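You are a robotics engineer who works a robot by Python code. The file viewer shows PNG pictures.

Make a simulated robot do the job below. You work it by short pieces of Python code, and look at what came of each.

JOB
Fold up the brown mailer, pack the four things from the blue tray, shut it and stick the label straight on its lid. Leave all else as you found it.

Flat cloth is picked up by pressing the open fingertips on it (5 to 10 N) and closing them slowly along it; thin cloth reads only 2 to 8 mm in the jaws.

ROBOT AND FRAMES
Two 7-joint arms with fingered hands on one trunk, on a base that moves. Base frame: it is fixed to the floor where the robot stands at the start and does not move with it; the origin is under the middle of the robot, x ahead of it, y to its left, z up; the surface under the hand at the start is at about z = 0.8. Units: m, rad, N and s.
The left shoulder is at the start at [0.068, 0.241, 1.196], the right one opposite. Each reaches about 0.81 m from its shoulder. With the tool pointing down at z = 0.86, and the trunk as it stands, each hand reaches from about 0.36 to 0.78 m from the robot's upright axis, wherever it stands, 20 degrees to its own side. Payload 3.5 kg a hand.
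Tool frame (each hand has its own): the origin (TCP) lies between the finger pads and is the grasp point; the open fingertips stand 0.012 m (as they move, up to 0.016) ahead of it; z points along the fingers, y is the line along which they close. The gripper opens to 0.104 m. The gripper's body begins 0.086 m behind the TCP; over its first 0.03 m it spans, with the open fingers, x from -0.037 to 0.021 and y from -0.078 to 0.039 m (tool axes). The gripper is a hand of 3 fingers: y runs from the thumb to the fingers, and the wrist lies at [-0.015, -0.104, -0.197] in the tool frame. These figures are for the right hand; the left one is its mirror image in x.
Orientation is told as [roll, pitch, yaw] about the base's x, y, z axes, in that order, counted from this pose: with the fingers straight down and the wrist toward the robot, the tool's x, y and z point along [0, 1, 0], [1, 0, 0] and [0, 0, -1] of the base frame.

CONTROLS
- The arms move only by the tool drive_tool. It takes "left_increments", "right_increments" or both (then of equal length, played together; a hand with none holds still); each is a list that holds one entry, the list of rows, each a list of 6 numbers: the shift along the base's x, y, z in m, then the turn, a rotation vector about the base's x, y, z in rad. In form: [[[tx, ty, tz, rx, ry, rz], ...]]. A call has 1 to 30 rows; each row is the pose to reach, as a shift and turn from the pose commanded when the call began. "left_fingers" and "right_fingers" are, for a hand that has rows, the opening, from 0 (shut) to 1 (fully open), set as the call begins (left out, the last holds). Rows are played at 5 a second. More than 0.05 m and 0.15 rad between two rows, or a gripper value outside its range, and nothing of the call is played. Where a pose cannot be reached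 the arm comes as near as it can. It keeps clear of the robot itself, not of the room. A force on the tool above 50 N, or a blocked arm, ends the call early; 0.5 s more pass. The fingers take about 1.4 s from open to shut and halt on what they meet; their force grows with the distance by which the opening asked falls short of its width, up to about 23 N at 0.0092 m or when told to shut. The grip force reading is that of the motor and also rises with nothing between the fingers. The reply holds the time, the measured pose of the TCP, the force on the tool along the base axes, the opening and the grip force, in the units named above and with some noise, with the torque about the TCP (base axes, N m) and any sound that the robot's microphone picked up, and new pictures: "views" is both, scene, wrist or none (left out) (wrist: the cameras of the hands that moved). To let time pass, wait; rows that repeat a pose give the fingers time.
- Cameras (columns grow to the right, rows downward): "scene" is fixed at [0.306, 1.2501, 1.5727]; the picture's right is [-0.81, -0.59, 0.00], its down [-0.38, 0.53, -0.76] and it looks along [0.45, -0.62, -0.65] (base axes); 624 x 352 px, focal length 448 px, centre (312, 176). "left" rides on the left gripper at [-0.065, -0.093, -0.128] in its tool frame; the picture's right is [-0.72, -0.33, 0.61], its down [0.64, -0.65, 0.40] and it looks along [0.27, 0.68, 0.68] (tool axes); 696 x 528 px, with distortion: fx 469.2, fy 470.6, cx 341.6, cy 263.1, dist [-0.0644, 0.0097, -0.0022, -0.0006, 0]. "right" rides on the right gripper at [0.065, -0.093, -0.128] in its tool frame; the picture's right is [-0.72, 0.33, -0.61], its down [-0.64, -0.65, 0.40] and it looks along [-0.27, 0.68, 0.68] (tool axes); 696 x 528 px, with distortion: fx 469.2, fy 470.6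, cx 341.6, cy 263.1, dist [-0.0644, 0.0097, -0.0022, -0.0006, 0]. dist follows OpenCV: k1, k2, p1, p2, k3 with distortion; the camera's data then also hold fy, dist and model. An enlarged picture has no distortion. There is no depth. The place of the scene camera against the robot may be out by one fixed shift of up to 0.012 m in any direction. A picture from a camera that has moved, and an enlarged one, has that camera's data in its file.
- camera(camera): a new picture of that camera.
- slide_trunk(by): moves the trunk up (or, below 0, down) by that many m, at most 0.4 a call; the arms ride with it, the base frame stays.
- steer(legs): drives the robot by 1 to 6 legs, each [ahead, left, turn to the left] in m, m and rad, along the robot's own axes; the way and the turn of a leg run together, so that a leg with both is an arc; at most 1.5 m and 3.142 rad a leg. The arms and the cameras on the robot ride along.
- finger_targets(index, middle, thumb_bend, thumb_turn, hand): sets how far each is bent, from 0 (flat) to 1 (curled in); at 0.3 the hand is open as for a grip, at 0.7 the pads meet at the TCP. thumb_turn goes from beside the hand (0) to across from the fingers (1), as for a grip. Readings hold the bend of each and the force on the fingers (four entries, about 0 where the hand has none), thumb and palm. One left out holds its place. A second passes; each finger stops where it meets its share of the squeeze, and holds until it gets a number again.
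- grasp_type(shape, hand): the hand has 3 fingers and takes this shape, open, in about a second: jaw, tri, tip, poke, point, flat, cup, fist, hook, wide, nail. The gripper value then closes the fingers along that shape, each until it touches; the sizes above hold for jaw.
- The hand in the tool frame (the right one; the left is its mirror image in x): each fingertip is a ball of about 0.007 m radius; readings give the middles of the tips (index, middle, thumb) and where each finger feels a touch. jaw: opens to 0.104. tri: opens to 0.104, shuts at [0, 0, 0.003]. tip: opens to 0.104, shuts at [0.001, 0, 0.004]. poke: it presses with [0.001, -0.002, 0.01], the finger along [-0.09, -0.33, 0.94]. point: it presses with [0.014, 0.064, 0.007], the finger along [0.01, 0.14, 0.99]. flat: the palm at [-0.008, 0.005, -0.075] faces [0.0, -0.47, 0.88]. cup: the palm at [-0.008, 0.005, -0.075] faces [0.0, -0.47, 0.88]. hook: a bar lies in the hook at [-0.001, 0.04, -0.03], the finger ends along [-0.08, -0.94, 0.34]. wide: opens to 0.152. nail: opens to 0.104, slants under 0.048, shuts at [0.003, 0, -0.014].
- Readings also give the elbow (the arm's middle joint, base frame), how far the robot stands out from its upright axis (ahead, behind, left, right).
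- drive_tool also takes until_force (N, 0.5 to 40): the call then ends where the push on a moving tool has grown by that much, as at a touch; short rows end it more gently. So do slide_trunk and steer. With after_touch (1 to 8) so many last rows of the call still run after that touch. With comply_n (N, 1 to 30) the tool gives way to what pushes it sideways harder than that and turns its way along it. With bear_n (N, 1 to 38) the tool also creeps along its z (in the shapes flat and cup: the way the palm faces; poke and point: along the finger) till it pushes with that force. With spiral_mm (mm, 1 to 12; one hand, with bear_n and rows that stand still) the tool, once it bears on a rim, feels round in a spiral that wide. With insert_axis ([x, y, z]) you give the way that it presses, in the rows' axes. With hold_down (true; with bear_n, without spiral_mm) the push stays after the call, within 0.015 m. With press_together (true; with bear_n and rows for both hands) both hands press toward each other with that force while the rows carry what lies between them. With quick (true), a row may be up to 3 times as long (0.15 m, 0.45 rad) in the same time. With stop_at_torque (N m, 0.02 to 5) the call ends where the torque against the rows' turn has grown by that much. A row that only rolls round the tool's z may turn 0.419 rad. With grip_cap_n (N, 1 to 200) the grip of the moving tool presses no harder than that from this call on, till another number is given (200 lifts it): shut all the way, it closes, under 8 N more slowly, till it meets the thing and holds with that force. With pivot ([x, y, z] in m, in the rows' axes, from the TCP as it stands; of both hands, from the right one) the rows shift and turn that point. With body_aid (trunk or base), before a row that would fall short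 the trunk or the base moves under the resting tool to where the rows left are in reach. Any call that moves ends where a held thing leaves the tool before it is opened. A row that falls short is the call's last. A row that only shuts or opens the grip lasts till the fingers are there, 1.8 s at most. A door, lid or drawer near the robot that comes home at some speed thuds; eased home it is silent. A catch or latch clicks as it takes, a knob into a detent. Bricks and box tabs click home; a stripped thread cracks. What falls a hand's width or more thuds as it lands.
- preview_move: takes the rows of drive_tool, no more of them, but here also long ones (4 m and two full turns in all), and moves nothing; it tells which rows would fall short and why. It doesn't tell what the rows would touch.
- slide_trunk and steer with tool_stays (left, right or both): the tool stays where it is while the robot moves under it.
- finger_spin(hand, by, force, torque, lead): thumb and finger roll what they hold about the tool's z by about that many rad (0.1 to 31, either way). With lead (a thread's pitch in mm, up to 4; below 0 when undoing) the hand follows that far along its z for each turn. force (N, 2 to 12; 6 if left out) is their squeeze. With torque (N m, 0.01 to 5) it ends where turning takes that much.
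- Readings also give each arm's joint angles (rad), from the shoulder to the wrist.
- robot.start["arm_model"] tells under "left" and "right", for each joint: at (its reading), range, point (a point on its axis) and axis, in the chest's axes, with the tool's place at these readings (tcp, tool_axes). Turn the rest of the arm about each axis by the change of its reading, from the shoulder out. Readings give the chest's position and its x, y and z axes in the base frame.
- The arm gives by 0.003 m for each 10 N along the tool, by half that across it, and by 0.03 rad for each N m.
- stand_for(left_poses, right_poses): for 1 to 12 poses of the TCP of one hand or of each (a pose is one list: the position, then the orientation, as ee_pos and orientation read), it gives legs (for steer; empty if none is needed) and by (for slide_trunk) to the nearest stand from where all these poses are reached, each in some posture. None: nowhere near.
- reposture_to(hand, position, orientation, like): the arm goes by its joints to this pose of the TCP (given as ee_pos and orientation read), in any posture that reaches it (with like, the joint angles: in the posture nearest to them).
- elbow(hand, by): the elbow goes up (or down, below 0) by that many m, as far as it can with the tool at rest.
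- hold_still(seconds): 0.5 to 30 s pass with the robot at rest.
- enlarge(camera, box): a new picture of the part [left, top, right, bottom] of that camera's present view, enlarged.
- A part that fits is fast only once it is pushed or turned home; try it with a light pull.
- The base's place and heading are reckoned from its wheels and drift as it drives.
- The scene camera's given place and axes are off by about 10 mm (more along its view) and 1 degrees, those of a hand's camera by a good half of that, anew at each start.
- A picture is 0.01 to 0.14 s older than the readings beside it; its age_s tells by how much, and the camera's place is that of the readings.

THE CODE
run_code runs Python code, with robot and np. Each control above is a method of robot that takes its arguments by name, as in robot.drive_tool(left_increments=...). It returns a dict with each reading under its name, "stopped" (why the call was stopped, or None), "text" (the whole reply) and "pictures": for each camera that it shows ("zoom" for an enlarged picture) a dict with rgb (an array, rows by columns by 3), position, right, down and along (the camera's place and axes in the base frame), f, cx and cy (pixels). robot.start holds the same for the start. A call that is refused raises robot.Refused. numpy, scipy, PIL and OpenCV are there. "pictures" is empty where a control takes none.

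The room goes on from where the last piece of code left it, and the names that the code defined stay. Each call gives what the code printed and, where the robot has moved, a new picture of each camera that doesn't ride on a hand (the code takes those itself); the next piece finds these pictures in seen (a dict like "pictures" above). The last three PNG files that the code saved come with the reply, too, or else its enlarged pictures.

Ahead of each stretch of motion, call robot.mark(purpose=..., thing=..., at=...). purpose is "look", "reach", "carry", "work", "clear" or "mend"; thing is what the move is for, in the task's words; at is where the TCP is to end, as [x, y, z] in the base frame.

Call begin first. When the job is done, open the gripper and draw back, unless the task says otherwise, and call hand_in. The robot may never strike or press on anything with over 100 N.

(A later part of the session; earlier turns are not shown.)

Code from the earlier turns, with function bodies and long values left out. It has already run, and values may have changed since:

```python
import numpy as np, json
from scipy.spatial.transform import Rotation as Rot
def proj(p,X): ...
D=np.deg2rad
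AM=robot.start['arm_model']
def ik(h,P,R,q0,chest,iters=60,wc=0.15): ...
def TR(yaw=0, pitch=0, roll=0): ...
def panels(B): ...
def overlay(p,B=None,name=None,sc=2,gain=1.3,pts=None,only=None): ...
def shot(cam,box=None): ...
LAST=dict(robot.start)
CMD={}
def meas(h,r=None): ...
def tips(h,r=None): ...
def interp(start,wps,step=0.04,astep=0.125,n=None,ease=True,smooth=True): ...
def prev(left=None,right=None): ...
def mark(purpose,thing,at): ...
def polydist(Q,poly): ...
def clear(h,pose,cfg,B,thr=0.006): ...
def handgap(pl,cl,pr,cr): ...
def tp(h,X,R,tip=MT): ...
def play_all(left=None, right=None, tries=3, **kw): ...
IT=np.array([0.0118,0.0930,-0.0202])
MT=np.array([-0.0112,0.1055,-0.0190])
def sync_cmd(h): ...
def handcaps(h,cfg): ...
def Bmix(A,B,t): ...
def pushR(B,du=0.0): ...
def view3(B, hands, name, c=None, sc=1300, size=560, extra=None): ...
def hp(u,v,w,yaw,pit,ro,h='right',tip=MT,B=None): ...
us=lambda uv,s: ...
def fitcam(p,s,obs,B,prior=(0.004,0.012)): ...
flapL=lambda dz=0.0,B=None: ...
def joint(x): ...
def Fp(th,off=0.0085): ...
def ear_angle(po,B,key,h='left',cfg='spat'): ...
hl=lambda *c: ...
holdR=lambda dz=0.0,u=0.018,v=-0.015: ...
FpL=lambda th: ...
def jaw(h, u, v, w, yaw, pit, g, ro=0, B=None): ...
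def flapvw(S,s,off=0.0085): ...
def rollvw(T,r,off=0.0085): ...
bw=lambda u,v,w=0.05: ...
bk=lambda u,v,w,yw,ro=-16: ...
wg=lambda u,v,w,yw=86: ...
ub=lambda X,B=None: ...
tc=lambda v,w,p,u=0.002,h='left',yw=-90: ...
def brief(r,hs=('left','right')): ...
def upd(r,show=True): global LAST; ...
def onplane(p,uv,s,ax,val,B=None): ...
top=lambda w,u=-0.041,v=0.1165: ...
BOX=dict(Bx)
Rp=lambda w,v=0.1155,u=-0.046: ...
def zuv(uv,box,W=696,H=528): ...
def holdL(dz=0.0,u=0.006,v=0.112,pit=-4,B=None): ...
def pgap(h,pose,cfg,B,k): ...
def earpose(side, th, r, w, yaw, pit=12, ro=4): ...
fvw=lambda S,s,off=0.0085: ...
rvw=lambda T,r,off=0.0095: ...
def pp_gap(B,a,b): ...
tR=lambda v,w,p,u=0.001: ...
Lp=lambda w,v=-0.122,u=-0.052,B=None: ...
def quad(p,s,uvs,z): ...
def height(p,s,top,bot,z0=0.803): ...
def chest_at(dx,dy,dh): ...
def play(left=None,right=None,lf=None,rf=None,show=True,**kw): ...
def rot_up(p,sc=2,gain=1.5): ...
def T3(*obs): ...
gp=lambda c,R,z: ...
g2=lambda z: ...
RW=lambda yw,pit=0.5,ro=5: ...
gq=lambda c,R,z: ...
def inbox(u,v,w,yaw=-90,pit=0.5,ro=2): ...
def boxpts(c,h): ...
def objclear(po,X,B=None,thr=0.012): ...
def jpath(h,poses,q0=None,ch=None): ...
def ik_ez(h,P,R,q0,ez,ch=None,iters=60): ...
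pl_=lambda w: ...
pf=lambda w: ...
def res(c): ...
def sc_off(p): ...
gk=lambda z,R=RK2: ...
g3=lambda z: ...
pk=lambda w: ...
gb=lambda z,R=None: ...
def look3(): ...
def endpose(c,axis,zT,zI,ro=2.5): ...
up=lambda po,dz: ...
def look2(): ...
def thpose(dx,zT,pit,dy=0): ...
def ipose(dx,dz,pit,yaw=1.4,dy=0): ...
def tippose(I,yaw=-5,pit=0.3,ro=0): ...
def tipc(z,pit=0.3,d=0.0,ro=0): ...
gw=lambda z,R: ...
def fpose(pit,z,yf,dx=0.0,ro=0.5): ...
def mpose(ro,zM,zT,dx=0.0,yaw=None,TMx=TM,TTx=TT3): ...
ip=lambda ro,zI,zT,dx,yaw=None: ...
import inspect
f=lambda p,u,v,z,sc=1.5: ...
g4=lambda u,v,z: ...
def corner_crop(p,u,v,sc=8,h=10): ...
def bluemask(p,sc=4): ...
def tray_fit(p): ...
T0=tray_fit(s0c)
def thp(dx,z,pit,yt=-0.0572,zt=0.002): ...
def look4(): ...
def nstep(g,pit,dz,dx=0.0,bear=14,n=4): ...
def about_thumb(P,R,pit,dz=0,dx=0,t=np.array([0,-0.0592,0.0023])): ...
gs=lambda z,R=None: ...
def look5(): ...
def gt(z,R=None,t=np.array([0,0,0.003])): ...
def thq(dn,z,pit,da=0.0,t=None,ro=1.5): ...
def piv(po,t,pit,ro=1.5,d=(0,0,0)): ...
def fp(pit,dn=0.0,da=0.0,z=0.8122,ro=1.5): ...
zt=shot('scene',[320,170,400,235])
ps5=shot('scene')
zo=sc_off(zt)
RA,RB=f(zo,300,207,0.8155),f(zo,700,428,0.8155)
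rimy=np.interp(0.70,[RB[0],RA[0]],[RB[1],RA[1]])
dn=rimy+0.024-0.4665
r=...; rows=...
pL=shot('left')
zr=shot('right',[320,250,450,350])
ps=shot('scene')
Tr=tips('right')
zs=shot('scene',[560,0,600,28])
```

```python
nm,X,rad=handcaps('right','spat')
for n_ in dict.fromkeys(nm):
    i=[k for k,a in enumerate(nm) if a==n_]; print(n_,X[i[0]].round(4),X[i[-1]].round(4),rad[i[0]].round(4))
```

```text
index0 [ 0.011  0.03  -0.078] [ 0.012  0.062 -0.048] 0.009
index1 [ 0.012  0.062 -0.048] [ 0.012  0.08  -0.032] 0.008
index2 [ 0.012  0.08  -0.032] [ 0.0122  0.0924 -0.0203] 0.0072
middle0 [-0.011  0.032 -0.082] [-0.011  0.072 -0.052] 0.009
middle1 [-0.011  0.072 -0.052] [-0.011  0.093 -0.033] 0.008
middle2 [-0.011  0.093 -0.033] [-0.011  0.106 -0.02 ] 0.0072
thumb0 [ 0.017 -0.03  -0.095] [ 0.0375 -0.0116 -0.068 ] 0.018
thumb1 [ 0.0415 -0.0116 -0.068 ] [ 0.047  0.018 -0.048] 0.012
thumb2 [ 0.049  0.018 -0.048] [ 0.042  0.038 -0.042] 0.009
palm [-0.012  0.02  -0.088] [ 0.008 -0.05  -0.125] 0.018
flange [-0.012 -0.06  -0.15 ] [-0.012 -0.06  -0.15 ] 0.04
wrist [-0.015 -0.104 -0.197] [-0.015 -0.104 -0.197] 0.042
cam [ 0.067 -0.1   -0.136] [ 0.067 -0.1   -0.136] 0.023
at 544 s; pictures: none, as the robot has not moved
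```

```python
PIT=-27.0
def two(c,z,yaw,gap,pit=PIT,ro=0):
    # middle-finger balls either side of the booklet centre c; gap = ball centre to booklet centre
    n=np.array([-np.sin(D(yaw)),np.cos(D(yaw)),0]); c=np.array([c[0],c[1],z])
    return tp('left',c+n*gap,TR(yaw-90,pit,0),MT),tp('right',c-n*gap,TR(yaw+90,pit,0),MT)
keyp=[((0.56,0.375),0.812,-3.5),((0.55,0.36),0.90,-3),((0.525,0.18),0.91,0),((0.52,0.0),0.90,2.4),((0.52,0.0),0.835,2.4)]
x0,y0,h0=LAST['robot x, y, heading']
for st in [(0.07,-0.03,0),(0.09,0.03,0),(0.10,0.08,0),(0.12,0.12,0),(0.09,0.03,12),(0.07,0.0,15)]:
    for dz in (0,0.08):
        c,A=chest_at(st[0]-x0,st[1]-y0,st[2]-np.degrees(h0)); ch=(c+[0,0,dz],A); out=[]
        for k,h in enumerate(('left','right')):
            q=np.array(LAST[h+'_joint angles']); s=''
            for kp in keyp:
                po=two(*kp,0.0445)[k]; q,e,m,pts=ik(h,po[0],po[1],q,ch,iters=60); s+=' %.0f/%.2f/%.2f'%(e*1000,m,np.linalg.norm(pts[5]-pts[1]))
            out.append(s)
        print(st,dz,'L',out[0],'| R',out[1])
```

```text
(0.07, -0.03, 0) 0 L  0/0.67/0.55 0/0.52/0.52 0/0.60/0.41 0/0.61/0.38 0/0.67/0.40 | R  332/0.00/0.58 294/0.00/0.58 665/0.00/0.58 929/0.00/0.58 787/0.00/0.58
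(0.07, -0.03, 0) 0.08 L  0/0.46/0.58 0/0.68/0.53 0/0.75/0.42 0/0.69/0.40 0/0.81/0.43 | R  332/0.05/0.58 292/0.00/0.58 0/0.36/0.50 0/0.71/0.43 0/0.80/0.45
(0.09, 0.03, 0) 0 L  0/0.75/0.50 0/0.56/0.47 0/0.57/0.37 0/0.58/0.38 0/0.64/0.39 | R  216/0.00/0.58 77/0.00/0.57 0/0.59/0.44 0/0.57/0.38 0/0.63/0.39
(0.09, 0.03, 0) 0.08 L  0/0.91/0.53 0/0.74/0.48 0/0.64/0.39 0/0.66/0.40 0/0.78/0.42 | R  230/0.00/0.58 112/0.00/0.58 0/0.58/0.45 0/0.65/0.39 0/0.77/0.42
(0.1, 0.08, 0) 0 L  0/0.79/0.47 0/0.59/0.44 0/0.50/0.36 0/0.63/0.39 0/0.68/0.40 | R  0/0.00/0.56 0/0.13/0.53 0/0.63/0.41 0/0.51/0.36 0/0.57/0.37
(0.1, 0.08, 0) 0.08 L  0/0.94/0.50 0/0.77/0.45 0/0.57/0.38 0/0.70/0.40 0/0.79/0.43 | R  87/0.00/0.58 0/0.10/0.54 0/0.67/0.42 0/0.59/0.38 0/0.71/0.41
(0.12, 0.12, 0) 0 L  0/0.81/0.44 0/0.61/0.40 0/0.42/0.34 0/0.64/0.39 0/0.69/0.40 | R  0/0.22/0.52 0/0.30/0.49 0/0.55/0.37 0/0.43/0.34 0/0.49/0.36
(0.12, 0.12, 0) 0.08 L  0/0.91/0.47 0/0.78/0.42 0/0.49/0.36 0/0.69/0.41 0/0.69/0.43 | R  0/0.15/0.55 0/0.28/0.50 0/0.62/0.39 0/0.51/0.36 0/0.63/0.39
(0.09, 0.03, 12) 0 L  0/0.68/0.54 0/0.54/0.51 0/0.63/0.42 0/0.69/0.43 0/0.68/0.44 | R  0/0.14/0.56 0/0.26/0.53 0/0.62/0.39 0/0.35/0.32 0/0.42/0.34
(0.09, 0.03, 12) 0.08 L  0/0.64/0.57 0/0.67/0.52 0/0.72/0.44 0/0.67/0.44 0/0.64/0.47 | R  19/0.00/0.58 0/0.23/0.54 0/0.66/0.40 0/0.44/0.34 0/0.56/0.37
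(0.07, 0.0, 15) 0 L  1/0.21/0.58 0/0.49/0.55 0/0.60/0.46 0/0.66/0.45 0/0.65/0.46 | R  6/0.00/0.58 0/0.20/0.55 0/0.62/0.41 0/0.41/0.34 0/0.47/0.35
(0.07, 0.0, 15) 0.08 L  26/0.30/0.58 0/0.63/0.57 0/0.72/0.47 0/0.64/0.47 0/0.60/0.49 | R  121/0.03/0.58 0/0.15/0.56 0/0.66/0.42 0/0.49/0.36 0/0.61/0.38
at 544 s; pictures: none, as the robot has not moved
```

```python
zo=sc_off(zs); NLs,NRs,FLs,FRs=f(zo,607,340,0.8095),f(zo,808,218,0.8095),f(zo,331,135,0.8095),f(zo,530,24,0.8095)
cS=(NLs+NRs+FLs+FRs)/4; ang=np.degrees(np.arctan2(*(FLs-NLs+FRs-NRs)[[1,0]])); print(cS,ang,'left cam',(f(pL,778,400,0.8095)+f(pL,972,753,0.8095))/2,(NLs+NRs)/2)
cB=cS[:2]+[0.001,0.0005]; aS=ang-90; RS=RW(aS,0.8,1.0)
sync_cmd('left'); P,R=CMD['left']
gz=lambda z,c=None,R=None:(np.array([*(cB if c is None else c),z])-(RS if R is None else R)@[0.0012,0,0],RS if R is None else R)
rows=interp(CMD['left'],[(P+[-0.001,0.012,0.012],RW(aS+7,-7,1)),gz(0.833,cB+[0,-0.004],RW(aS+1,-1,1)),gz(0.8175)],step=0.022,astep=0.09); print(len(rows))
cT=np.array([0.563,0.373]); RT=RW(-93.5,0.8,1.0)
sl=interp(gz(0.8172),[gz(0.8172,cT,RT)],step=0.028)
prev(left=rows+sl)
mark('reach','booklet',gz(0.817)[0])
r=play(left=rows,lf=0.86,grip_cap_n=200,show=False); print(np.round(tips('left'),4),r['left_finger forces'])
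r=play(left=[gz(0.8168)]*4,lf=0.60,grip_cap_n=8); print(np.round(tips('left'),4),r['left_fingertips'])
pL=shot('left'); overlay(pL,None,'l.png',1.5,gain=1.1)
```

```text
[ 0.5401 -1.1906  0.8095] -51.036395865712755 left cam [0.6733 0.4849 0.8095] [ 0.4975 -1.1379  0.8095]
94
Traceback (most recent call last):
  File "code344", line 9, in <module>
    prev(left=rows+sl)
    ~~~~^^^^^^^^^^^^^^
  File "code15", line 62, in prev
    print(robot.preview_move(**a)['text'])
          ~~~~~~~~~~~~~~~~~~^^^^^
Refused: -1.55527707759075 is not a number from -1.5 to 1.5
at 544 s; pictures: scene
```

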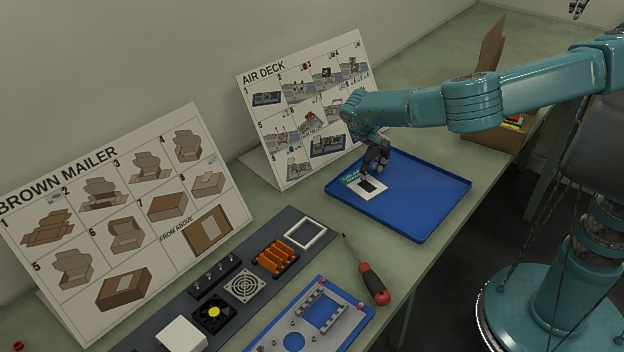

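```python
zs=shot('scene',[320,165,385,220]); zo=sc_off(zs); NLs,NRs,FLs,FRs=f(zo,607,340,0.8095),f(zo,808,218,0.8095),f(zo,331,135,0.8095),f(zo,530,24,0.8095)
cS=(NLs+NRs+FLs+FRs)/4; ang=np.degrees(np.arctan2(*(FLs-NLs+FRs-NRs)[[1,0]])); print(cS,ang,'left cam',(f(pL,778,400,0.8095)+f(pL,972,753,0.8095))/2,(NLs+NRs)/2)
assert np.linalg.norm(cS[:2]-[0.72,0.475])<0.02 and -20<ang<-8
cB=cS[:2]+[0.001,0.0005]; aS=ang-90; RS=RW(aS,0.8,1.0)
sync_cmd('left'); P,R=CMD['left']
rows=interp(CMD['left'],[(P+[-0.001,0.012,0.012],RW(aS+7,-7,1)),gz(0.833,cB+[0,-0.004],RW(aS+1,-1,1)),gz(0.8175)],step=0.022,astep=0.09); print(len(rows)); assert len(rows)<10
sl=interp(gz(0.8172),[gz(0.8172,cT,RT)],step=0.028)
prev(left=rows+sl)
mark('reach','booklet',gz(0.817)[0])
r=play(left=rows,lf=0.86,grip_cap_n=200,show=False); print(np.round(tips('left'),4),r['left_finger forces'])
r=play(left=[gz(0.8168)]*4,lf=0.60,grip_cap_n=8); print(np.round(tips('left'),4),r['left_fingertips'])
pL=shot('left'); overlay(pL,None,'l.png',1.5,gain=1.1)
```

```text
[0.7217 0.4723 0.8095] -13.673449804793531 left cam [0.6733 0.4849 0.8095] [0.6705 0.4848 0.8095]
4
every row is in reach
left fingertips at the last pose, as now bent (base frame): [[0.554, 0.34, 0.814], [0.571, 0.339, 0.814], [0.564, 0.407, 0.814]]
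[[0.7036 0.4239 0.8145]
 [0.7207 0.4218 0.814 ]
 [0.7347 0.525  0.8146]] [0.0, 0.1, 0.1, 0.0, 0.1, 0.1]
t 547.8 stopped: None [('left_mean force', [0.02, 0.05, 1.9]), ('right_mean force', [0.0, 0.11, -0.06])]
  extra: ['left_touch: [[-0.0062, 0.036, 0.0071], [0.0114, 0.0356, 0.0078], [0.0003, -0.038, 0.0066]]']
  left [0.7214, 0.4734, 0.8178] [   1.1   -0.6 -103.5] F [-0.1, -0.4, 1.5] T [-0.05, -0.02, 0.01] w 0.0692 g 5.3 ff [1.8, 2.1, 0.0, 0.0, 3.3, 0.0]
  right [0.4628, -0.2054, 1.1012] [  0.4 -32.   87.5] F [0.0, -0.7, -0.5] T [-0.03, 0.03, -0.02] w 0.0437 g 0.1 ff [0.0, 0.1, 0.0, 0.1, 0.1, 0.0]
[[0.7061 0.4348 0.8146]
 [0.7229 0.4308 0.8147]
 [0.7311 0.5149 0.8146]] [[-0.0059, 0.0411, 0.0035], [0.0114, 0.041, 0.0038], [-0.0003, -0.0427, 0.0027]]
at 548 s; pictures: scene, l.png
```

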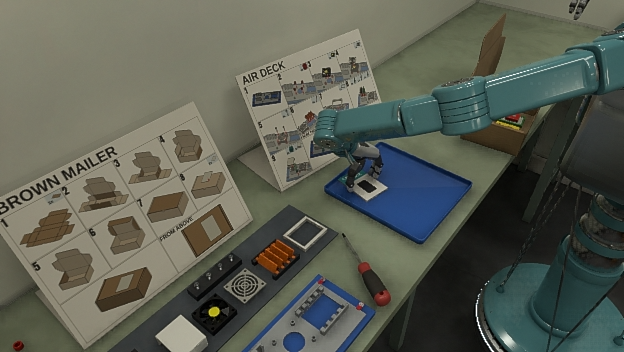

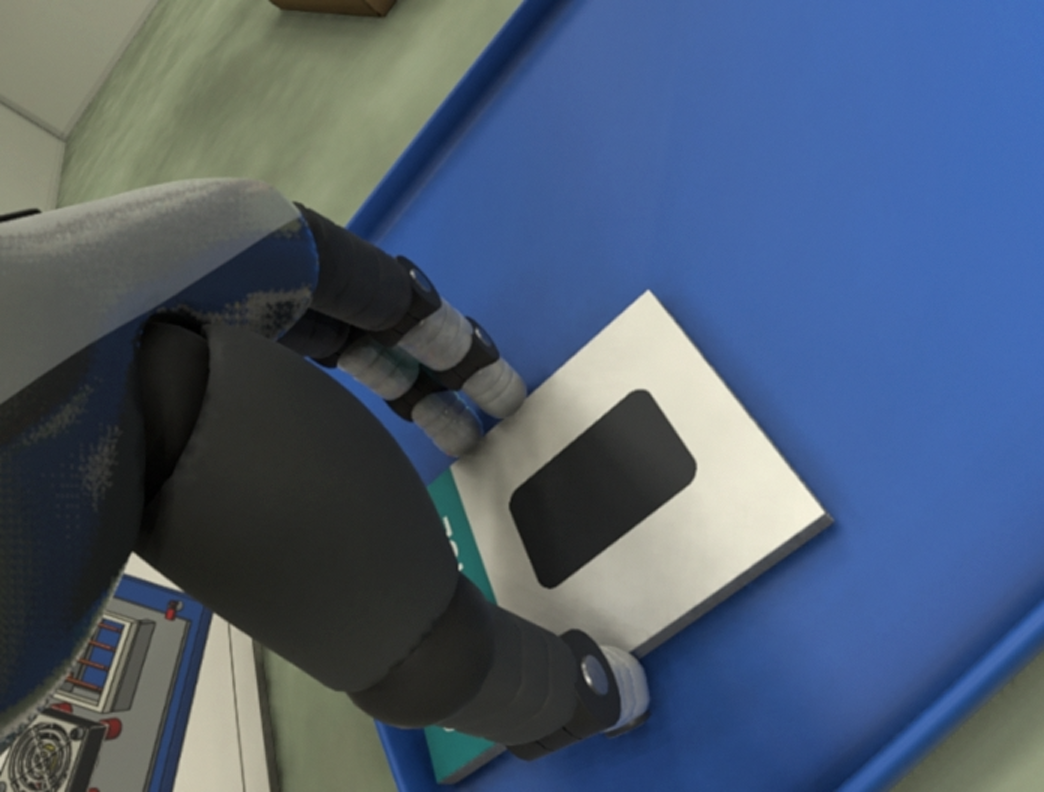

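```python
sl=interp(CMD['left'],[gz(0.8163,cT,RT)],step=0.026)
mark('carry','booklet',sl[-1][0])
r=play(left=sl); print(np.round(tips('left'),4),r['left_fingertips'],r['left_joint angles'],r['left_elbow'])
pL=shot('left'); overlay(pL,None,'l.png',1.5,gain=1.1); pr=shot('right'); overlay(pr,None,'r.png',1.5,gain=1.2)
```

```text
t 550.1 stopped: None []
  extra: ['left_touch: [-, -, [0.0031, -0.0421, 0.0095]]']
  left [0.5635, 0.3745, 0.8196] [  1.1  -0.1 -93.8] F [0.6, 0.9, 6.6] T [0.29, -0.05, 0.01] w 0.0613 g 0.5 ff [0.1, 0.2, 0.1, 0.0, 8.1, 0.1]
  right [0.4628, -0.2054, 1.1012] [  0.3 -32.   87.5] F [0.1, -0.4, 0.0] T [-0.01, 0.02, -0.02] w 0.0437 g 0.0 ff [0.0, 0.1, 0.1, 0.1, 0.0, 0.0]
[[0.555  0.3392 0.8157]
 [0.572  0.3404 0.8163]
 [0.569  0.4171 0.8164]] [[-0.0062, 0.0358, 0.0038], [0.0107, 0.0335, 0.0035], [0.0026, -0.0429, 0.0032]] [0.998, 1.705, -1.621, 1.974, 2.246, -0.627, -1.641] [0.4072, 0.5918, 1.2041]
at 550 s; pictures: scene, l.png, r.png
```

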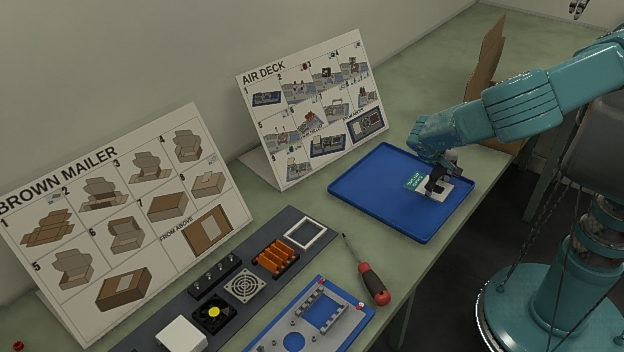

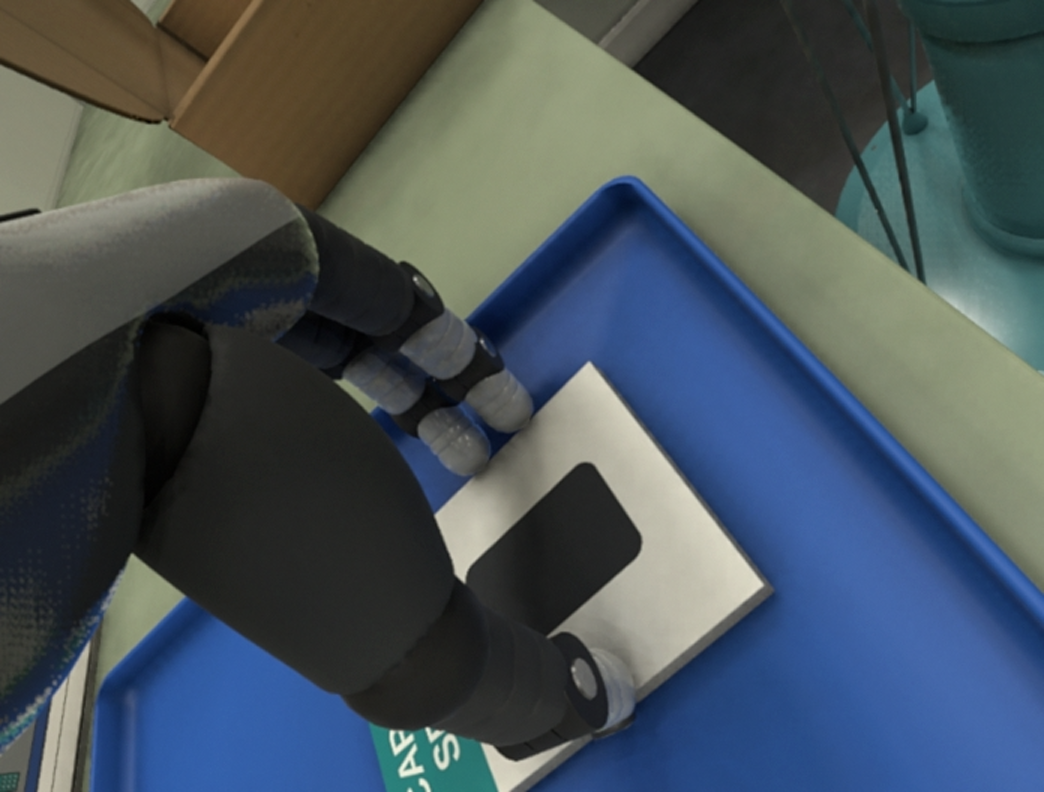

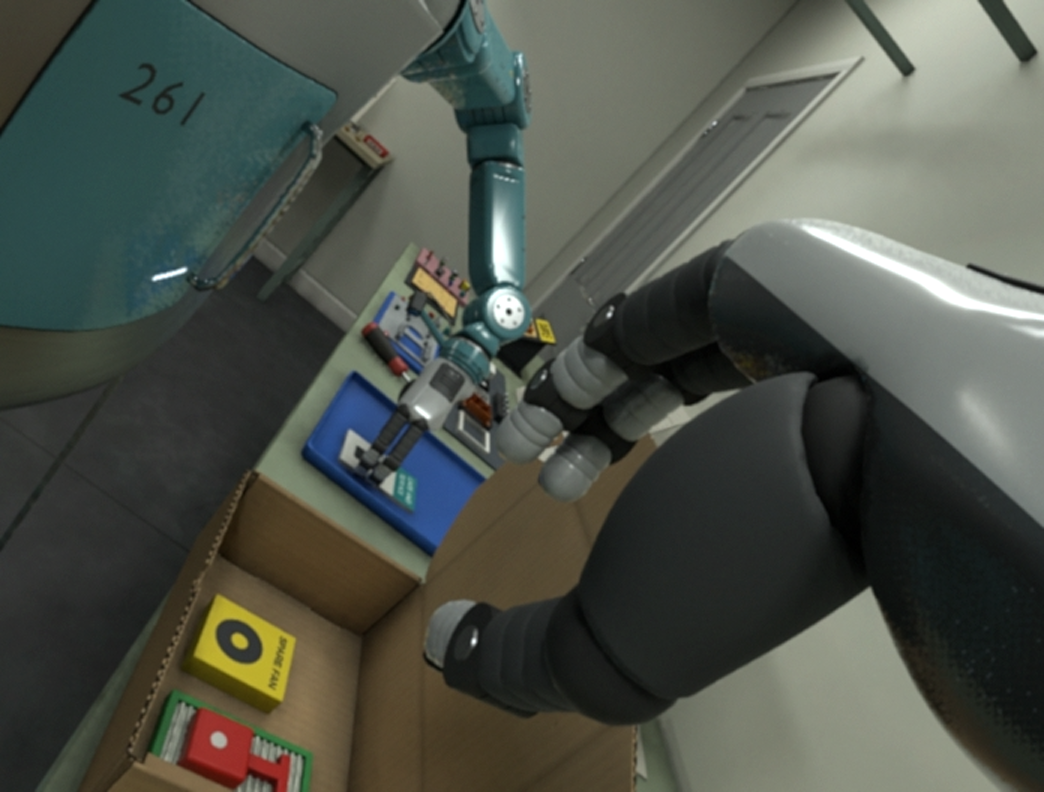

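```python
NR,NL,E1,E2=f(pL,588,361,0.8095),f(pL,768,583,0.8095),f(pL,438,511,0.8095),f(pL,510,785,0.8095); print(NR,NL,E1,E2)
ang=np.degrees(np.arctan2(*(E1-NR+E2-NL)[[1,0]])); eb=np.array([np.cos(D(ang)),np.sin(D(ang)),0]); cBk=((NR+NL)/2+eb*0.0525)[:2]; print(ang,cBk)
print('right rim',f(pL,590,195,0.8155),f(pL,472,312,0.8155),f(pL,180,603,0.8155),'near rim',f(pL,700,255,0.8155),f(pL,1000,565,0.8155))
ps5=shot('scene'); print((tray_fit(ps5)-T0).round(4))
keyp=[(cBk,0.812,ang),(cBk+[-0.02,-0.01],0.90,-3),((0.525,0.18),0.91,0),((0.52,0.0),0.90,2.4),((0.52,0.0),0.835,2.4)]
for st in [(0.15,0.14,8),(0.14,0.12,10),(0.13,0.13,5),(0.15,0.106,12),(0.13,0.106,14),(0.14,0.16,0)]:
    c,A=chest_at(st[0]-x0,st[1]-y0,st[2]-np.degrees(h0)); ch=(c,A); out=[]
    for k,h in enumerate(('left','right')):
        q=np.array(LAST[h+'_joint angles']); s=''
        for i,kp in enumerate(keyp):
            po=two(*kp,0.0445)[k]; q,e,m,pts=ik(h,po[0],po[1],q,ch,iters=60); s+=' %.0f/%.2f/%.2f'%(e*1000,m,np.linalg.norm(pts[5]-pts[1]))
            if st==(0.14,0.12,10): print('    ',h,i,q.round(2),'elbow',pts[3].round(2),'wrist',pts[5].round(2))
        out.append(s)
    print(st,'L',out[0],'| R',out[1])
```

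```text
[0.5313 0.3434 0.8095] [0.5296 0.4173 0.8095] [0.5905 0.3441 0.8095] [0.6    0.4168 0.8095]
0.08841934263876516 [0.5829 0.3804]
right rim [0.5007 0.3034 0.8155] [0.5491 0.3007 0.8155] [0.7065 0.2912 0.8155] near rim [0.4937 0.3503 0.8155] [0.4989 0.4403 0.8155]
[[ 0.001  -0.0102]
 [ 0.0007 -0.0059]
 [-0.0035 -0.0063]]
(0.15, 0.14, 8) L  0/0.68/0.45 0/0.54/0.42 0/0.46/0.35 0/0.50/0.41 0/0.49/0.42 | R  0/0.47/0.48 0/0.53/0.44 0/0.26/0.30 0/0.20/0.29 0/0.27/0.30
     left 0 [ 1.3   0.88 -1.4   1.46  1.5  -1.34 -1.2 ] elbow [0.32 0.61 1.12] wrist [0.59 0.53 1.07]
     left 1 [ 1.51  0.96 -1.44  1.63  1.62 -1.47 -1.14] elbow [0.32 0.63 1.16] wrist [0.57 0.52 1.15]
     left 2 [ 1.59  0.67 -1.55  1.98  1.54 -1.4  -0.44] elbow [0.39 0.57 1.17] wrist [0.53 0.33 1.16]
     left 3 [ 1.62  0.11 -1.63  1.76  1.48 -1.35 -0.06] elbow [0.46 0.42 1.17] wrist [0.52 0.15 1.15]
     left 4 [ 1.49  0.1  -1.7   1.7   1.35 -1.28 -0.08] elbow [0.46 0.42 1.13] wrist [0.52 0.15 1.09]
     right 0 [ 1.29  0.04 -1.45  1.32  1.17 -1.39 -0.14] elbow [ 0.52 -0.04  1.08] wrist [0.59 0.23 1.07]
     right 1 [ 1.53  0.11 -1.5   1.57  1.38 -1.44  0.11] elbow [ 0.55 -0.06  1.15] wrist [0.56 0.22 1.15]
     right 2 [ 1.57  0.76 -1.55  2.21  1.44 -1.4   0.06] elbow [ 0.52 -0.25  1.17] wrist [0.53 0.03 1.16]
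     right 3 [ 1.5   1.41 -1.53  2.32  1.53 -1.33 -0.54] elbow [ 0.38 -0.38  1.18] wrist [ 0.53 -0.15  1.15]
     right 4 [ 1.32  1.36 -1.57  2.25  1.36 -1.18 -0.54] elbow [ 0.38 -0.38  1.16] wrist [ 0.53 -0.15  1.09]
(0.14, 0.12, 10) L  0/0.67/0.47 0/0.53/0.44 0/0.53/0.37 0/0.52/0.41 0/0.51/0.43 | R  0/0.44/0.49 0/0.51/0.45 0/0.30/0.31 0/0.20/0.29 0/0.26/0.30
(0.13, 0.13, 5) L  0/0.69/0.46 0/0.54/0.43 0/0.48/0.36 0/0.59/0.41 0/0.58/0.42 | R  0/0.33/0.51 0/0.42/0.47 0/0.41/0.34 0/0.32/0.32 0/0.38/0.33
(0.15, 0.106, 12) L  0/0.66/0.47 0/0.53/0.44 0/0.52/0.36 0/0.52/0.41 0/0.52/0.42 | R  0/0.45/0.49 0/0.51/0.45 0/0.25/0.30 0/0.12/0.27 0/0.19/0.28
(0.13, 0.106, 14) L  0/0.65/0.50 0/0.53/0.47 0/0.61/0.39 0/0.46/0.43 0/0.45/0.44 | R  0/0.49/0.49 0/0.56/0.45 0/0.29/0.31 0/0.17/0.28 0/0.24/0.30
(0.14, 0.16, 0) L  0/0.74/0.42 0/0.56/0.39 0/0.37/0.33 0/0.60/0.40 0/0.59/0.41 | R  0/0.32/0.51 0/0.41/0.46 0/0.42/0.34 0/0.38/0.33 0/0.44/0.34
at 550 s; pictures: none, as the robot has not moved
```

```python
def two(c,z,yaw,gap,pit=PIT,ro=14,gl=None,gr=None):
    n=np.array([-np.sin(D(yaw)),np.cos(D(yaw)),0]); c=np.array([c[0],c[1],z]); Q=Rot.from_rotvec(-D(ro)*n).as_matrix()
    return tp('left',c+n*(gap if gl is None else gl),Q@TR(yaw-90,pit,0),MT),tp('right',c-n*(gap if gr is None else gr),Q@TR(yaw+90,pit,0),MT)
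BX=dict(BOX); BX['x']+=0.003; BX['y']+=0.003
def armgap(pts,B):
    W=np.vstack([pts[3]+(pts[5]-pts[3])*np.linspace(0,1,12)[:,None],pts[1]+(pts[3]-pts[1])*np.linspace(0,1,8)[:,None]])
    return min((polydist((W-M[:3,3])@M[:3,:3],poly)-0.05).min() for k,(M,poly) in panels(B).items())
keyp=[(cBk,0.812,0),(cBk+[-0.03,-0.02],0.905,0),((0.53,0.18),0.915,1),((0.525,0.0),0.905,2.4),((0.528,0.0),0.838,2.4)]
res=[]
for sx in (0.08,0.10,0.12):
  for sy in (0.08,0.11,0.14):
    for sh in (0,6,12):
        c,A=chest_at(sx-x0,sy-y0,sh-np.degrees(h0)); ms=[]; gs_=[]
        for k,h in enumerate(('left','right')):
            q=np.array([1.3,0.88,-1.4,1.46,1.5,-1.34,-1.2] if k==0 else [1.29,0.04,-1.45,1.32,1.17,-1.39,-0.14])
            for kp in keyp:
                po=two(*kp,0.0445)[k]; q,e,m,pts=ik(h,po[0],po[1],q,(c,A),iters=25); ms.append(m-(9 if e>0.002 else 0)); gs_.append(armgap(pts,BX))
        res.append((round(min(ms),2),round(min(gs_),3),sx,sy,sh,np.round(ms,2).tolist()))
for r_ in sorted(res,reverse=True)[:8]: print(r_)
for kp in keyp:
    a,b=two(*kp,0.0445); print(clear('left',a,'spat',BX,0.025),clear('right',b,'spat',BX,0.025),handgap(a,'spat',b,'spat'))
a,b=two(*keyp[-1],0.0445); view3(BX,[('left',a,'spat',(255,0,0)),('right',b,'spat',(0,0,255))],'v.png',c=[0.52,0,0.95],sc=1200)
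```

```text
(np.float64(0.28), np.float64(0.062), 0.1, 0.14, 0, [0.74, 0.49, 0.28, 0.5, 0.63, 0.28, 0.38, 0.39, 0.3, 0.38])
(np.float64(0.28), np.float64(0.061), 0.08, 0.14, 6, [0.92, 0.67, 0.47, 0.53, 0.52, 0.41, 0.52, 0.36, 0.28, 0.36])
(np.float64(0.27), np.float64(0.062), 0.08, 0.11, 6, [0.92, 0.72, 0.46, 0.56, 0.62, 0.3, 0.41, 0.41, 0.27, 0.35])
(np.float64(0.25), np.float64(0.064), 0.08, 0.14, 0, [0.83, 0.57, 0.36, 0.53, 0.65, 0.25, 0.37, 0.47, 0.38, 0.46])
(np.float64(0.21), np.float64(0.06), 0.1, 0.14, 6, [0.84, 0.58, 0.39, 0.53, 0.53, 0.43, 0.52, 0.28, 0.21, 0.29])
(np.float64(0.2), np.float64(0.06), 0.12, 0.14, 0, [0.66, 0.41, 0.2, 0.48, 0.57, 0.3, 0.39, 0.32, 0.22, 0.3])
(np.float64(0.2), np.float64(0.058), 0.08, 0.14, 12, [0.88, 0.7, 0.58, 0.4, 0.39, 0.57, 0.53, 0.25, 0.2, 0.28])
(np.float64(0.19), np.float64(0.061), 0.12, 0.11, 0, [0.72, 0.46, 0.19, 0.42, 0.5, 0.19, 0.29, 0.37, 0.21, 0.29])
['TABLE/middle2 6'] ['TABLE/middle2 6'] (np.float64(0.073), 'middle2', 'middle2')
[] [] (np.float64(0.073), 'middle2', 'middle2')
[] [] (np.float64(0.073), 'middle2', 'middle2')
[] [] (np.float64(0.073), 'middle2', 'middle2')
['F/thumb2+ 5', 'eFL/thumb2+ 5', 'sL/thumb2+ 3', 'tL/thumb2- -1', 'iL/thumb2- -1'] ['F/thumb2+ 5', 'eFR/thumb2+ 11', 'sR/thumb2+ 12', 'tR/thumb2- 6', 'iR/thumb2- 6'] (np.float64(0.073), 'middle2', 'middle2')
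at 550 s; pictures: v.png
```

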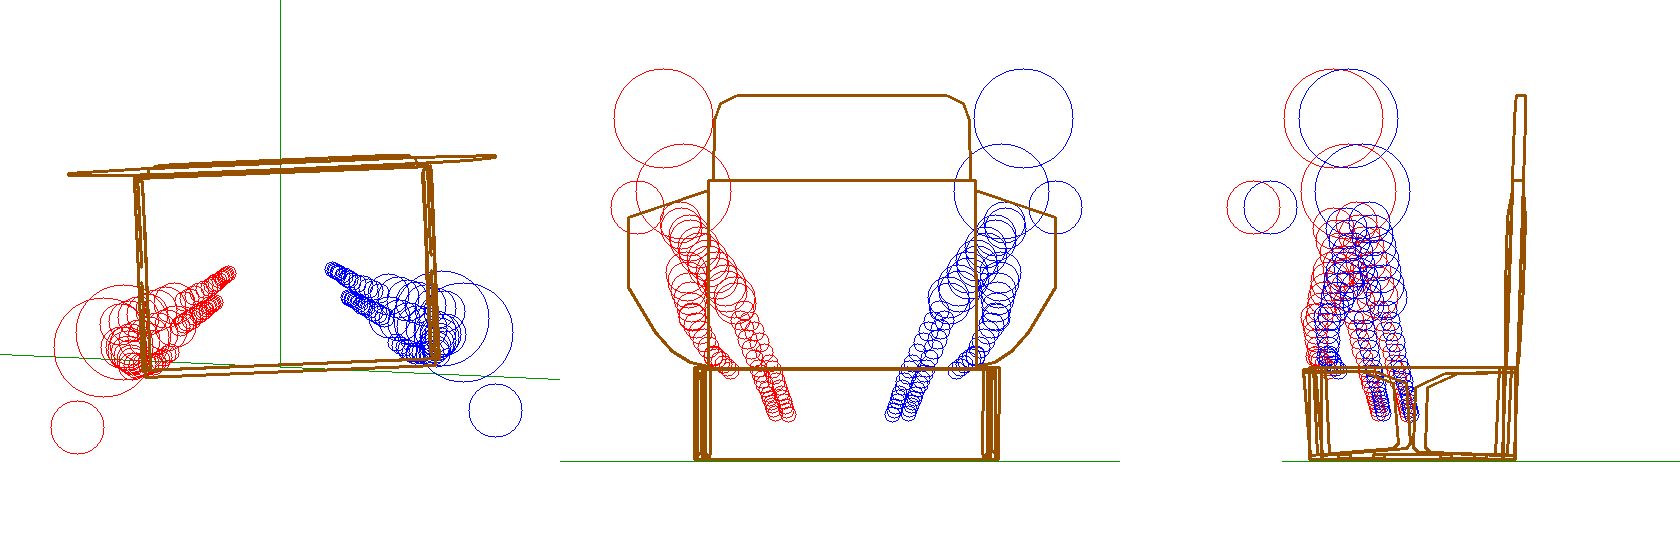

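```python
TIPS={'right':(IT.copy(),MT.copy()),'left':(IT*[-1,1,1],MT*[-1,1,1])}
def nailpose(h,X,yaw,ramp=8.0,fa=46.0):
    # both finger balls in line with the booklet's edge, midway between them at X; nail faces lean back by 'ramp'
    I_,M_=TIPS[h]; a=(M_-I_)/np.linalg.norm(M_-I_)
    na=D(fa-10); nn=np.array([0,np.cos(na),-np.sin(na)]); nn=nn-a*(nn@a); nn/=np.linalg.norm(nn)
    s=-1 if h=='left' else 1; e=np.array([np.cos(D(yaw)),np.sin(D(yaw)),0]); n=np.array([-e[1],e[0],0])*s
    N=n*np.cos(D(ramp))+np.array([0,0,1])*np.sin(D(ramp))
    R=np.column_stack([e,N,np.cross(e,N)])@np.column_stack([a,nn,np.cross(a,nn)]).T
    return (np.array(X,float)-R@((I_+M_)/2),R)
def two(c,z,yaw,gap,ramp=8.0,gl=None,gr=None):
    n=np.array([-np.sin(D(yaw)),np.cos(D(yaw)),0]); c=np.array([c[0],c[1],z])
    return nailpose('left',c+n*(gap if gl is None else gl),yaw,ramp),nailpose('right',c-n*(gap if gr is None else gr),yaw,ramp)
keyp=[(cBk,0.812,0),(cBk+[-0.01,-0.02],0.905,0),((0.548,0.18),0.915,1),((0.542,0.0),0.905,2.4),((0.544,0.0),0.845,2.4)]
for kp in keyp:
    a,b=two(*kp,0.0455); print(clear('left',a,'spat',BX,0.025),clear('right',b,'spat',BX,0.025),handgap(a,'spat',b,'spat'))
print(b[1].round(2), 'wrist',(b[0]+b[1]@[-0.015,-0.104,-0.197]).round(3))
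res=[]
for sx in (0.02,0.05,0.08):
  for sy in (0.06,0.10,0.14):
    for sh in (0,6):
        c,A=chest_at(sx-x0,sy-y0,sh-np.degrees(h0)); ms=[]; gs_=[]
        for k,h in enumerate(('left','right')):
            q=np.array([1.3,0.88,-1.4,1.46,1.5,-1.34,-1.2] if k==0 else [1.29,0.04,-1.45,1.32,1.17,-1.39,-0.14])
            for kp in keyp:
                po=two(*kp,0.0455)[k]; q,e,m,pts=ik(h,po[0],po[1],q,(c,A),iters=25); ms.append(m-(9 if e>0.002 else 0)); gs_.append(armgap(pts,BX))
        res.append((round(min(ms),2),round(min(gs_),3),sx,sy,sh,np.round(ms,2).tolist()))
for r_ in sorted(res,reverse=True)[:10]: print(r_)
view3(BX,[('left',a,'spat',(255,0,0)),('right',b,'spat',(0,0,255))],'v.png',c=[0.50,0,0.95],sc=1200)
```

```text
['TABLE/index2 6'] ['TABLE/index2 6'] (np.float64(0.075), 'middle2', 'middle2')
[] [] (np.float64(0.075), 'middle2', 'middle2')
[] [] (np.float64(0.075), 'middle2', 'middle2')
[] [] (np.float64(0.075), 'middle2', 'middle2')
['F/thumb2+ 13'] ['F/thumb2+ 13'] (np.float64(0.075), 'middle2', 'middle2')
[[-0.89  0.45  0.07]
 [ 0.34  0.77 -0.53]
 [-0.29 -0.45 -0.84]] wrist [ 0.457 -0.113  1.091]
(np.float64(0.26), np.float64(0.103), 0.05, 0.14, 6, [0.86, 0.68, 0.5, 0.38, 0.37, 0.26, 0.37, 0.48, 0.31, 0.38])
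(np.float64(0.22), np.float64(0.107), 0.02, 0.14, 6, [0.9, 0.69, 0.53, 0.36, 0.34, 0.22, 0.35, 0.5, 0.43, 0.5])
(np.float64(0.19), np.float64(0.097), 0.08, 0.14, 6, [0.72, 0.55, 0.44, 0.39, 0.38, 0.29, 0.38, 0.37, 0.19, 0.26])
(np.float64(0.14), np.float64(0.102), 0.08, 0.14, 0, [0.62, 0.45, 0.34, 0.42, 0.51, 0.14, 0.24, 0.48, 0.29, 0.36])
(np.float64(0.13), np.float64(0.1), 0.08, 0.1, 6, [0.78, 0.6, 0.41, 0.44, 0.52, 0.13, 0.24, 0.45, 0.19, 0.26])
(np.float64(0.09), np.float64(0.107), 0.05, 0.14, 0, [0.75, 0.58, 0.46, 0.45, 0.5, 0.09, 0.22, 0.5, 0.41, 0.48])
(np.float64(0.09), np.float64(0.106), 0.05, 0.1, 6, [0.92, 0.71, 0.52, 0.47, 0.5, 0.09, 0.22, 0.47, 0.31, 0.38])
(np.float64(0.01), np.float64(0.11), 0.02, 0.14, 0, [0.89, 0.7, 0.51, 0.48, 0.49, 0.01, 0.18, 0.52, 0.54, 0.6])
(np.float64(0.01), np.float64(0.11), 0.02, 0.1, 6, [0.93, 0.72, 0.55, 0.49, 0.47, 0.01, 0.19, 0.49, 0.43, 0.5])
(np.float64(-9.0), np.float64(0.086), 0.08, 0.1, 0, [0.69, 0.51, 0.3, 0.41, 0.53, -9.0, 0.09, 0.46, 0.29, 0.36])
at 550 s; pictures: v.png
```

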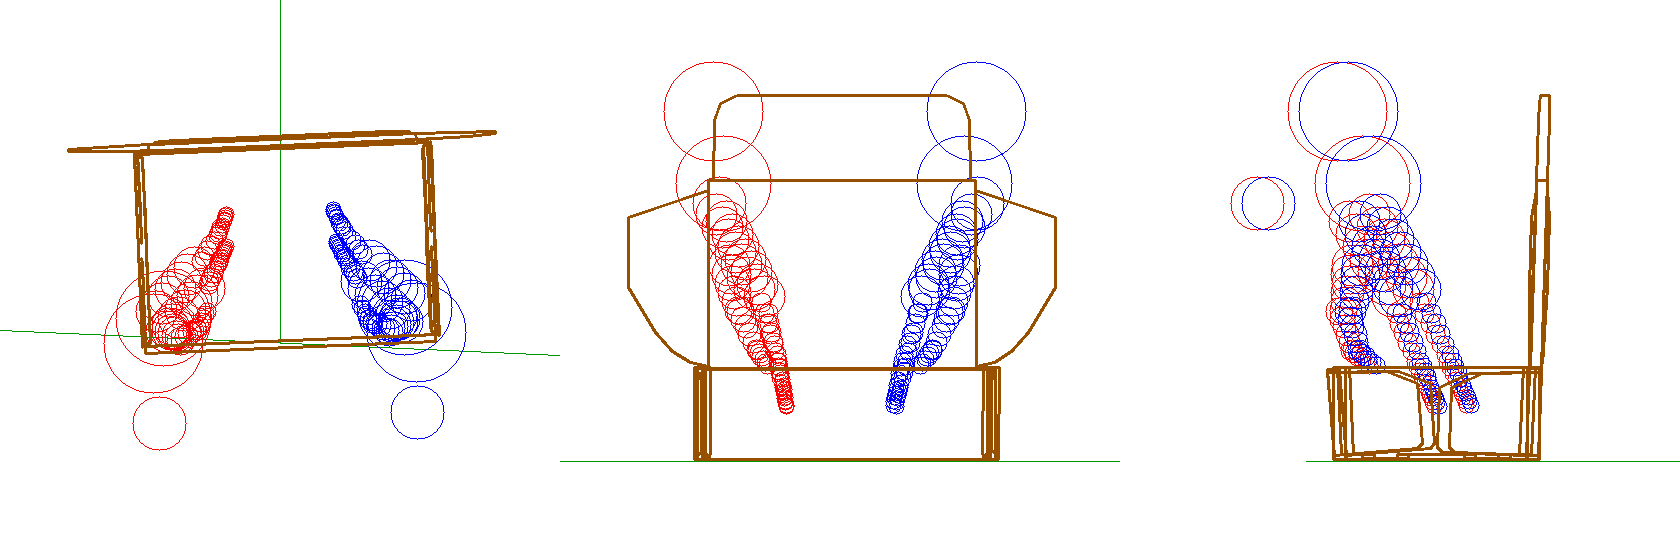

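```python
hovL=two(cBk,0.850,0,0.062)[0]; print(hovL[0])
Pm=meas('left')[0]
rows=interp(CMD['left'],[(Pm+[0,0.003,0.018],RW(-92,-4,2)),hovL],step=0.035,astep=0.12); print(len(rows)); prev(left=rows)
mark('reach','booklet',hovL[0])
r=play_all(left=rows,lf=0.8,grip_cap_n=200,show=False)
r=upd(robot.finger_targets(index=0,middle=0,thumb_bend=1,thumb_turn=1,hand='left')); print(r['left_bend'],r['left_fingertips'],r['left_joint angles'],r['left_elbow'])
x0,y0,h0=LAST['robot x, y, heading']; tgt=np.array([0.05,0.14]); th=D(9)-h0
# leg as an arc: chord = S(th) @ [ahead,left]
ch_=Rot.from_euler('z',-h0).as_matrix()[:2,:2]@(tgt-[x0,y0]); S=np.array([[np.sin(th),-(1-np.cos(th))],[1-np.cos(th),np.sin(th)]])/th
leg=[*np.linalg.solve(S,ch_),th]; print(leg)
```

```text
[0.5368 0.5278 0.8784]
8
every row is in reach
left fingertips at the last pose, as now bent (base frame): [[0.549, 0.501, 0.857], [0.563, 0.509, 0.863], [0.52, 0.562, 0.896]]
t 553.4 stopped: None [('left_mean force', [-0.22, 0.06, 0.25]), ('right_mean force', [0.03, 0.15, -0.02])]
  left [0.5377, 0.5279, 0.8777] [ 19.1  27.1 -57.9] F [0.8, 0.4, 0.2] T [0.03, -0.01, -0.03] w 0.0373 g 0.0 ff [0.0, 0.0, 0.1, 0.1, 0.0, 0.0]
  right [0.463, -0.2053, 1.1013] [  0.4 -32.   87.5] F [-0.2, 0.3, 0.0] T [0.03, 0.0, -0.02] w 0.0437 g 0.1 ff [0.0, 0.1, 0.1, 0.0, 0.0, 0.0]
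[0.16, 0.09, 0.92, 0.87] [[-0.0104, 0.0764, -0.0058], [0.0103, 0.0947, -0.011], [-0.0101, 0.0283, -0.0253]] [1.012, 2.14, -1.634, 2.306, 1.094, -0.574, -0.387] [0.306, 0.5942, 1.2843]
[np.float64(-0.11830508612472368), np.float64(0.022740954517865418), np.float64(0.5130796326794896)]
at 553 s; pictures: scene
```

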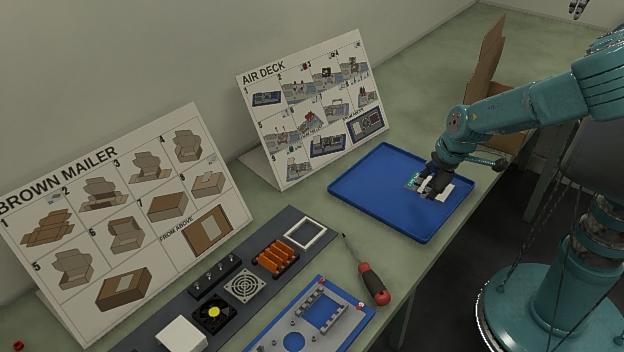

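```python
mark('reach','booklet',two(cBk,0.812,0,0.0455)[1][0])
r=upd(robot.finger_targets(index=0,middle=0,thumb_bend=1,thumb_turn=1,hand='right'),False); print(r['left_bend'],r['right_bend'])
r=upd(robot.steer(legs=[[float(a) for a in leg]],tool_stays='left')); print(r['robot x, y, heading'],r['left_bend'],r['right_bend'],r['left_fingertips'],r['right_fingertips'],r['left_joint angles'],r['right_joint angles'],r['right_elbow'])
sync_cmd('left'); sync_cmd('right')
pL=shot('left'); overlay(pL,None,'l.png',1.5,gain=1.1); pr=shot('right'); overlay(pr,None,'r.png',1.5,gain=1.2)
```

```text
[0.07, 0.0, 1.0, 0.36] [0.13, 0.14, 1.0, 0.7]
t 560.1 stopped: None []
  left [0.5316, 0.535, 0.8771] [ 19.4  27.4 -56.7] F [-1.0, -0.2, 0.1] T [0.03, -0.05, -0.03] w 0.0509 g 0.1 ff [0.0, 0.0, 0.1, 0.0, 0.0, 0.0]
  right [0.4613, 0.0187, 1.0995] [  0.3 -32.1 117.7] F [1.0, 0.1, 0.2] T [-0.01, -0.02, 0.02] w 0.0502 g 0.0 ff [0.0, 0.0, 0.0, 0.0, 0.0, 0.0]
[0.0523, 0.1367, 0.172] [0.0, 0.0, 0.99, 0.05] [0.0, 0.0, 0.97, 0.06] [[-0.0118, 0.0964, -0.0243], [0.0115, 0.106, -0.0199], [-0.0395, 0.0421, -0.0482]] [[0.0125, 0.096, -0.0244], [-0.011, 0.1057, -0.0196], [0.0391, 0.0416, -0.0495]] [1.265, 0.878, -1.286, 1.62, 1.129, -1.236, -0.604] [0.967, 0.89, -0.478, 1.772, 2.33, -1.576, -1.011] [0.3572, -0.2856, 1.0831]
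at 560 s; pictures: scene, l.png, r.png
```

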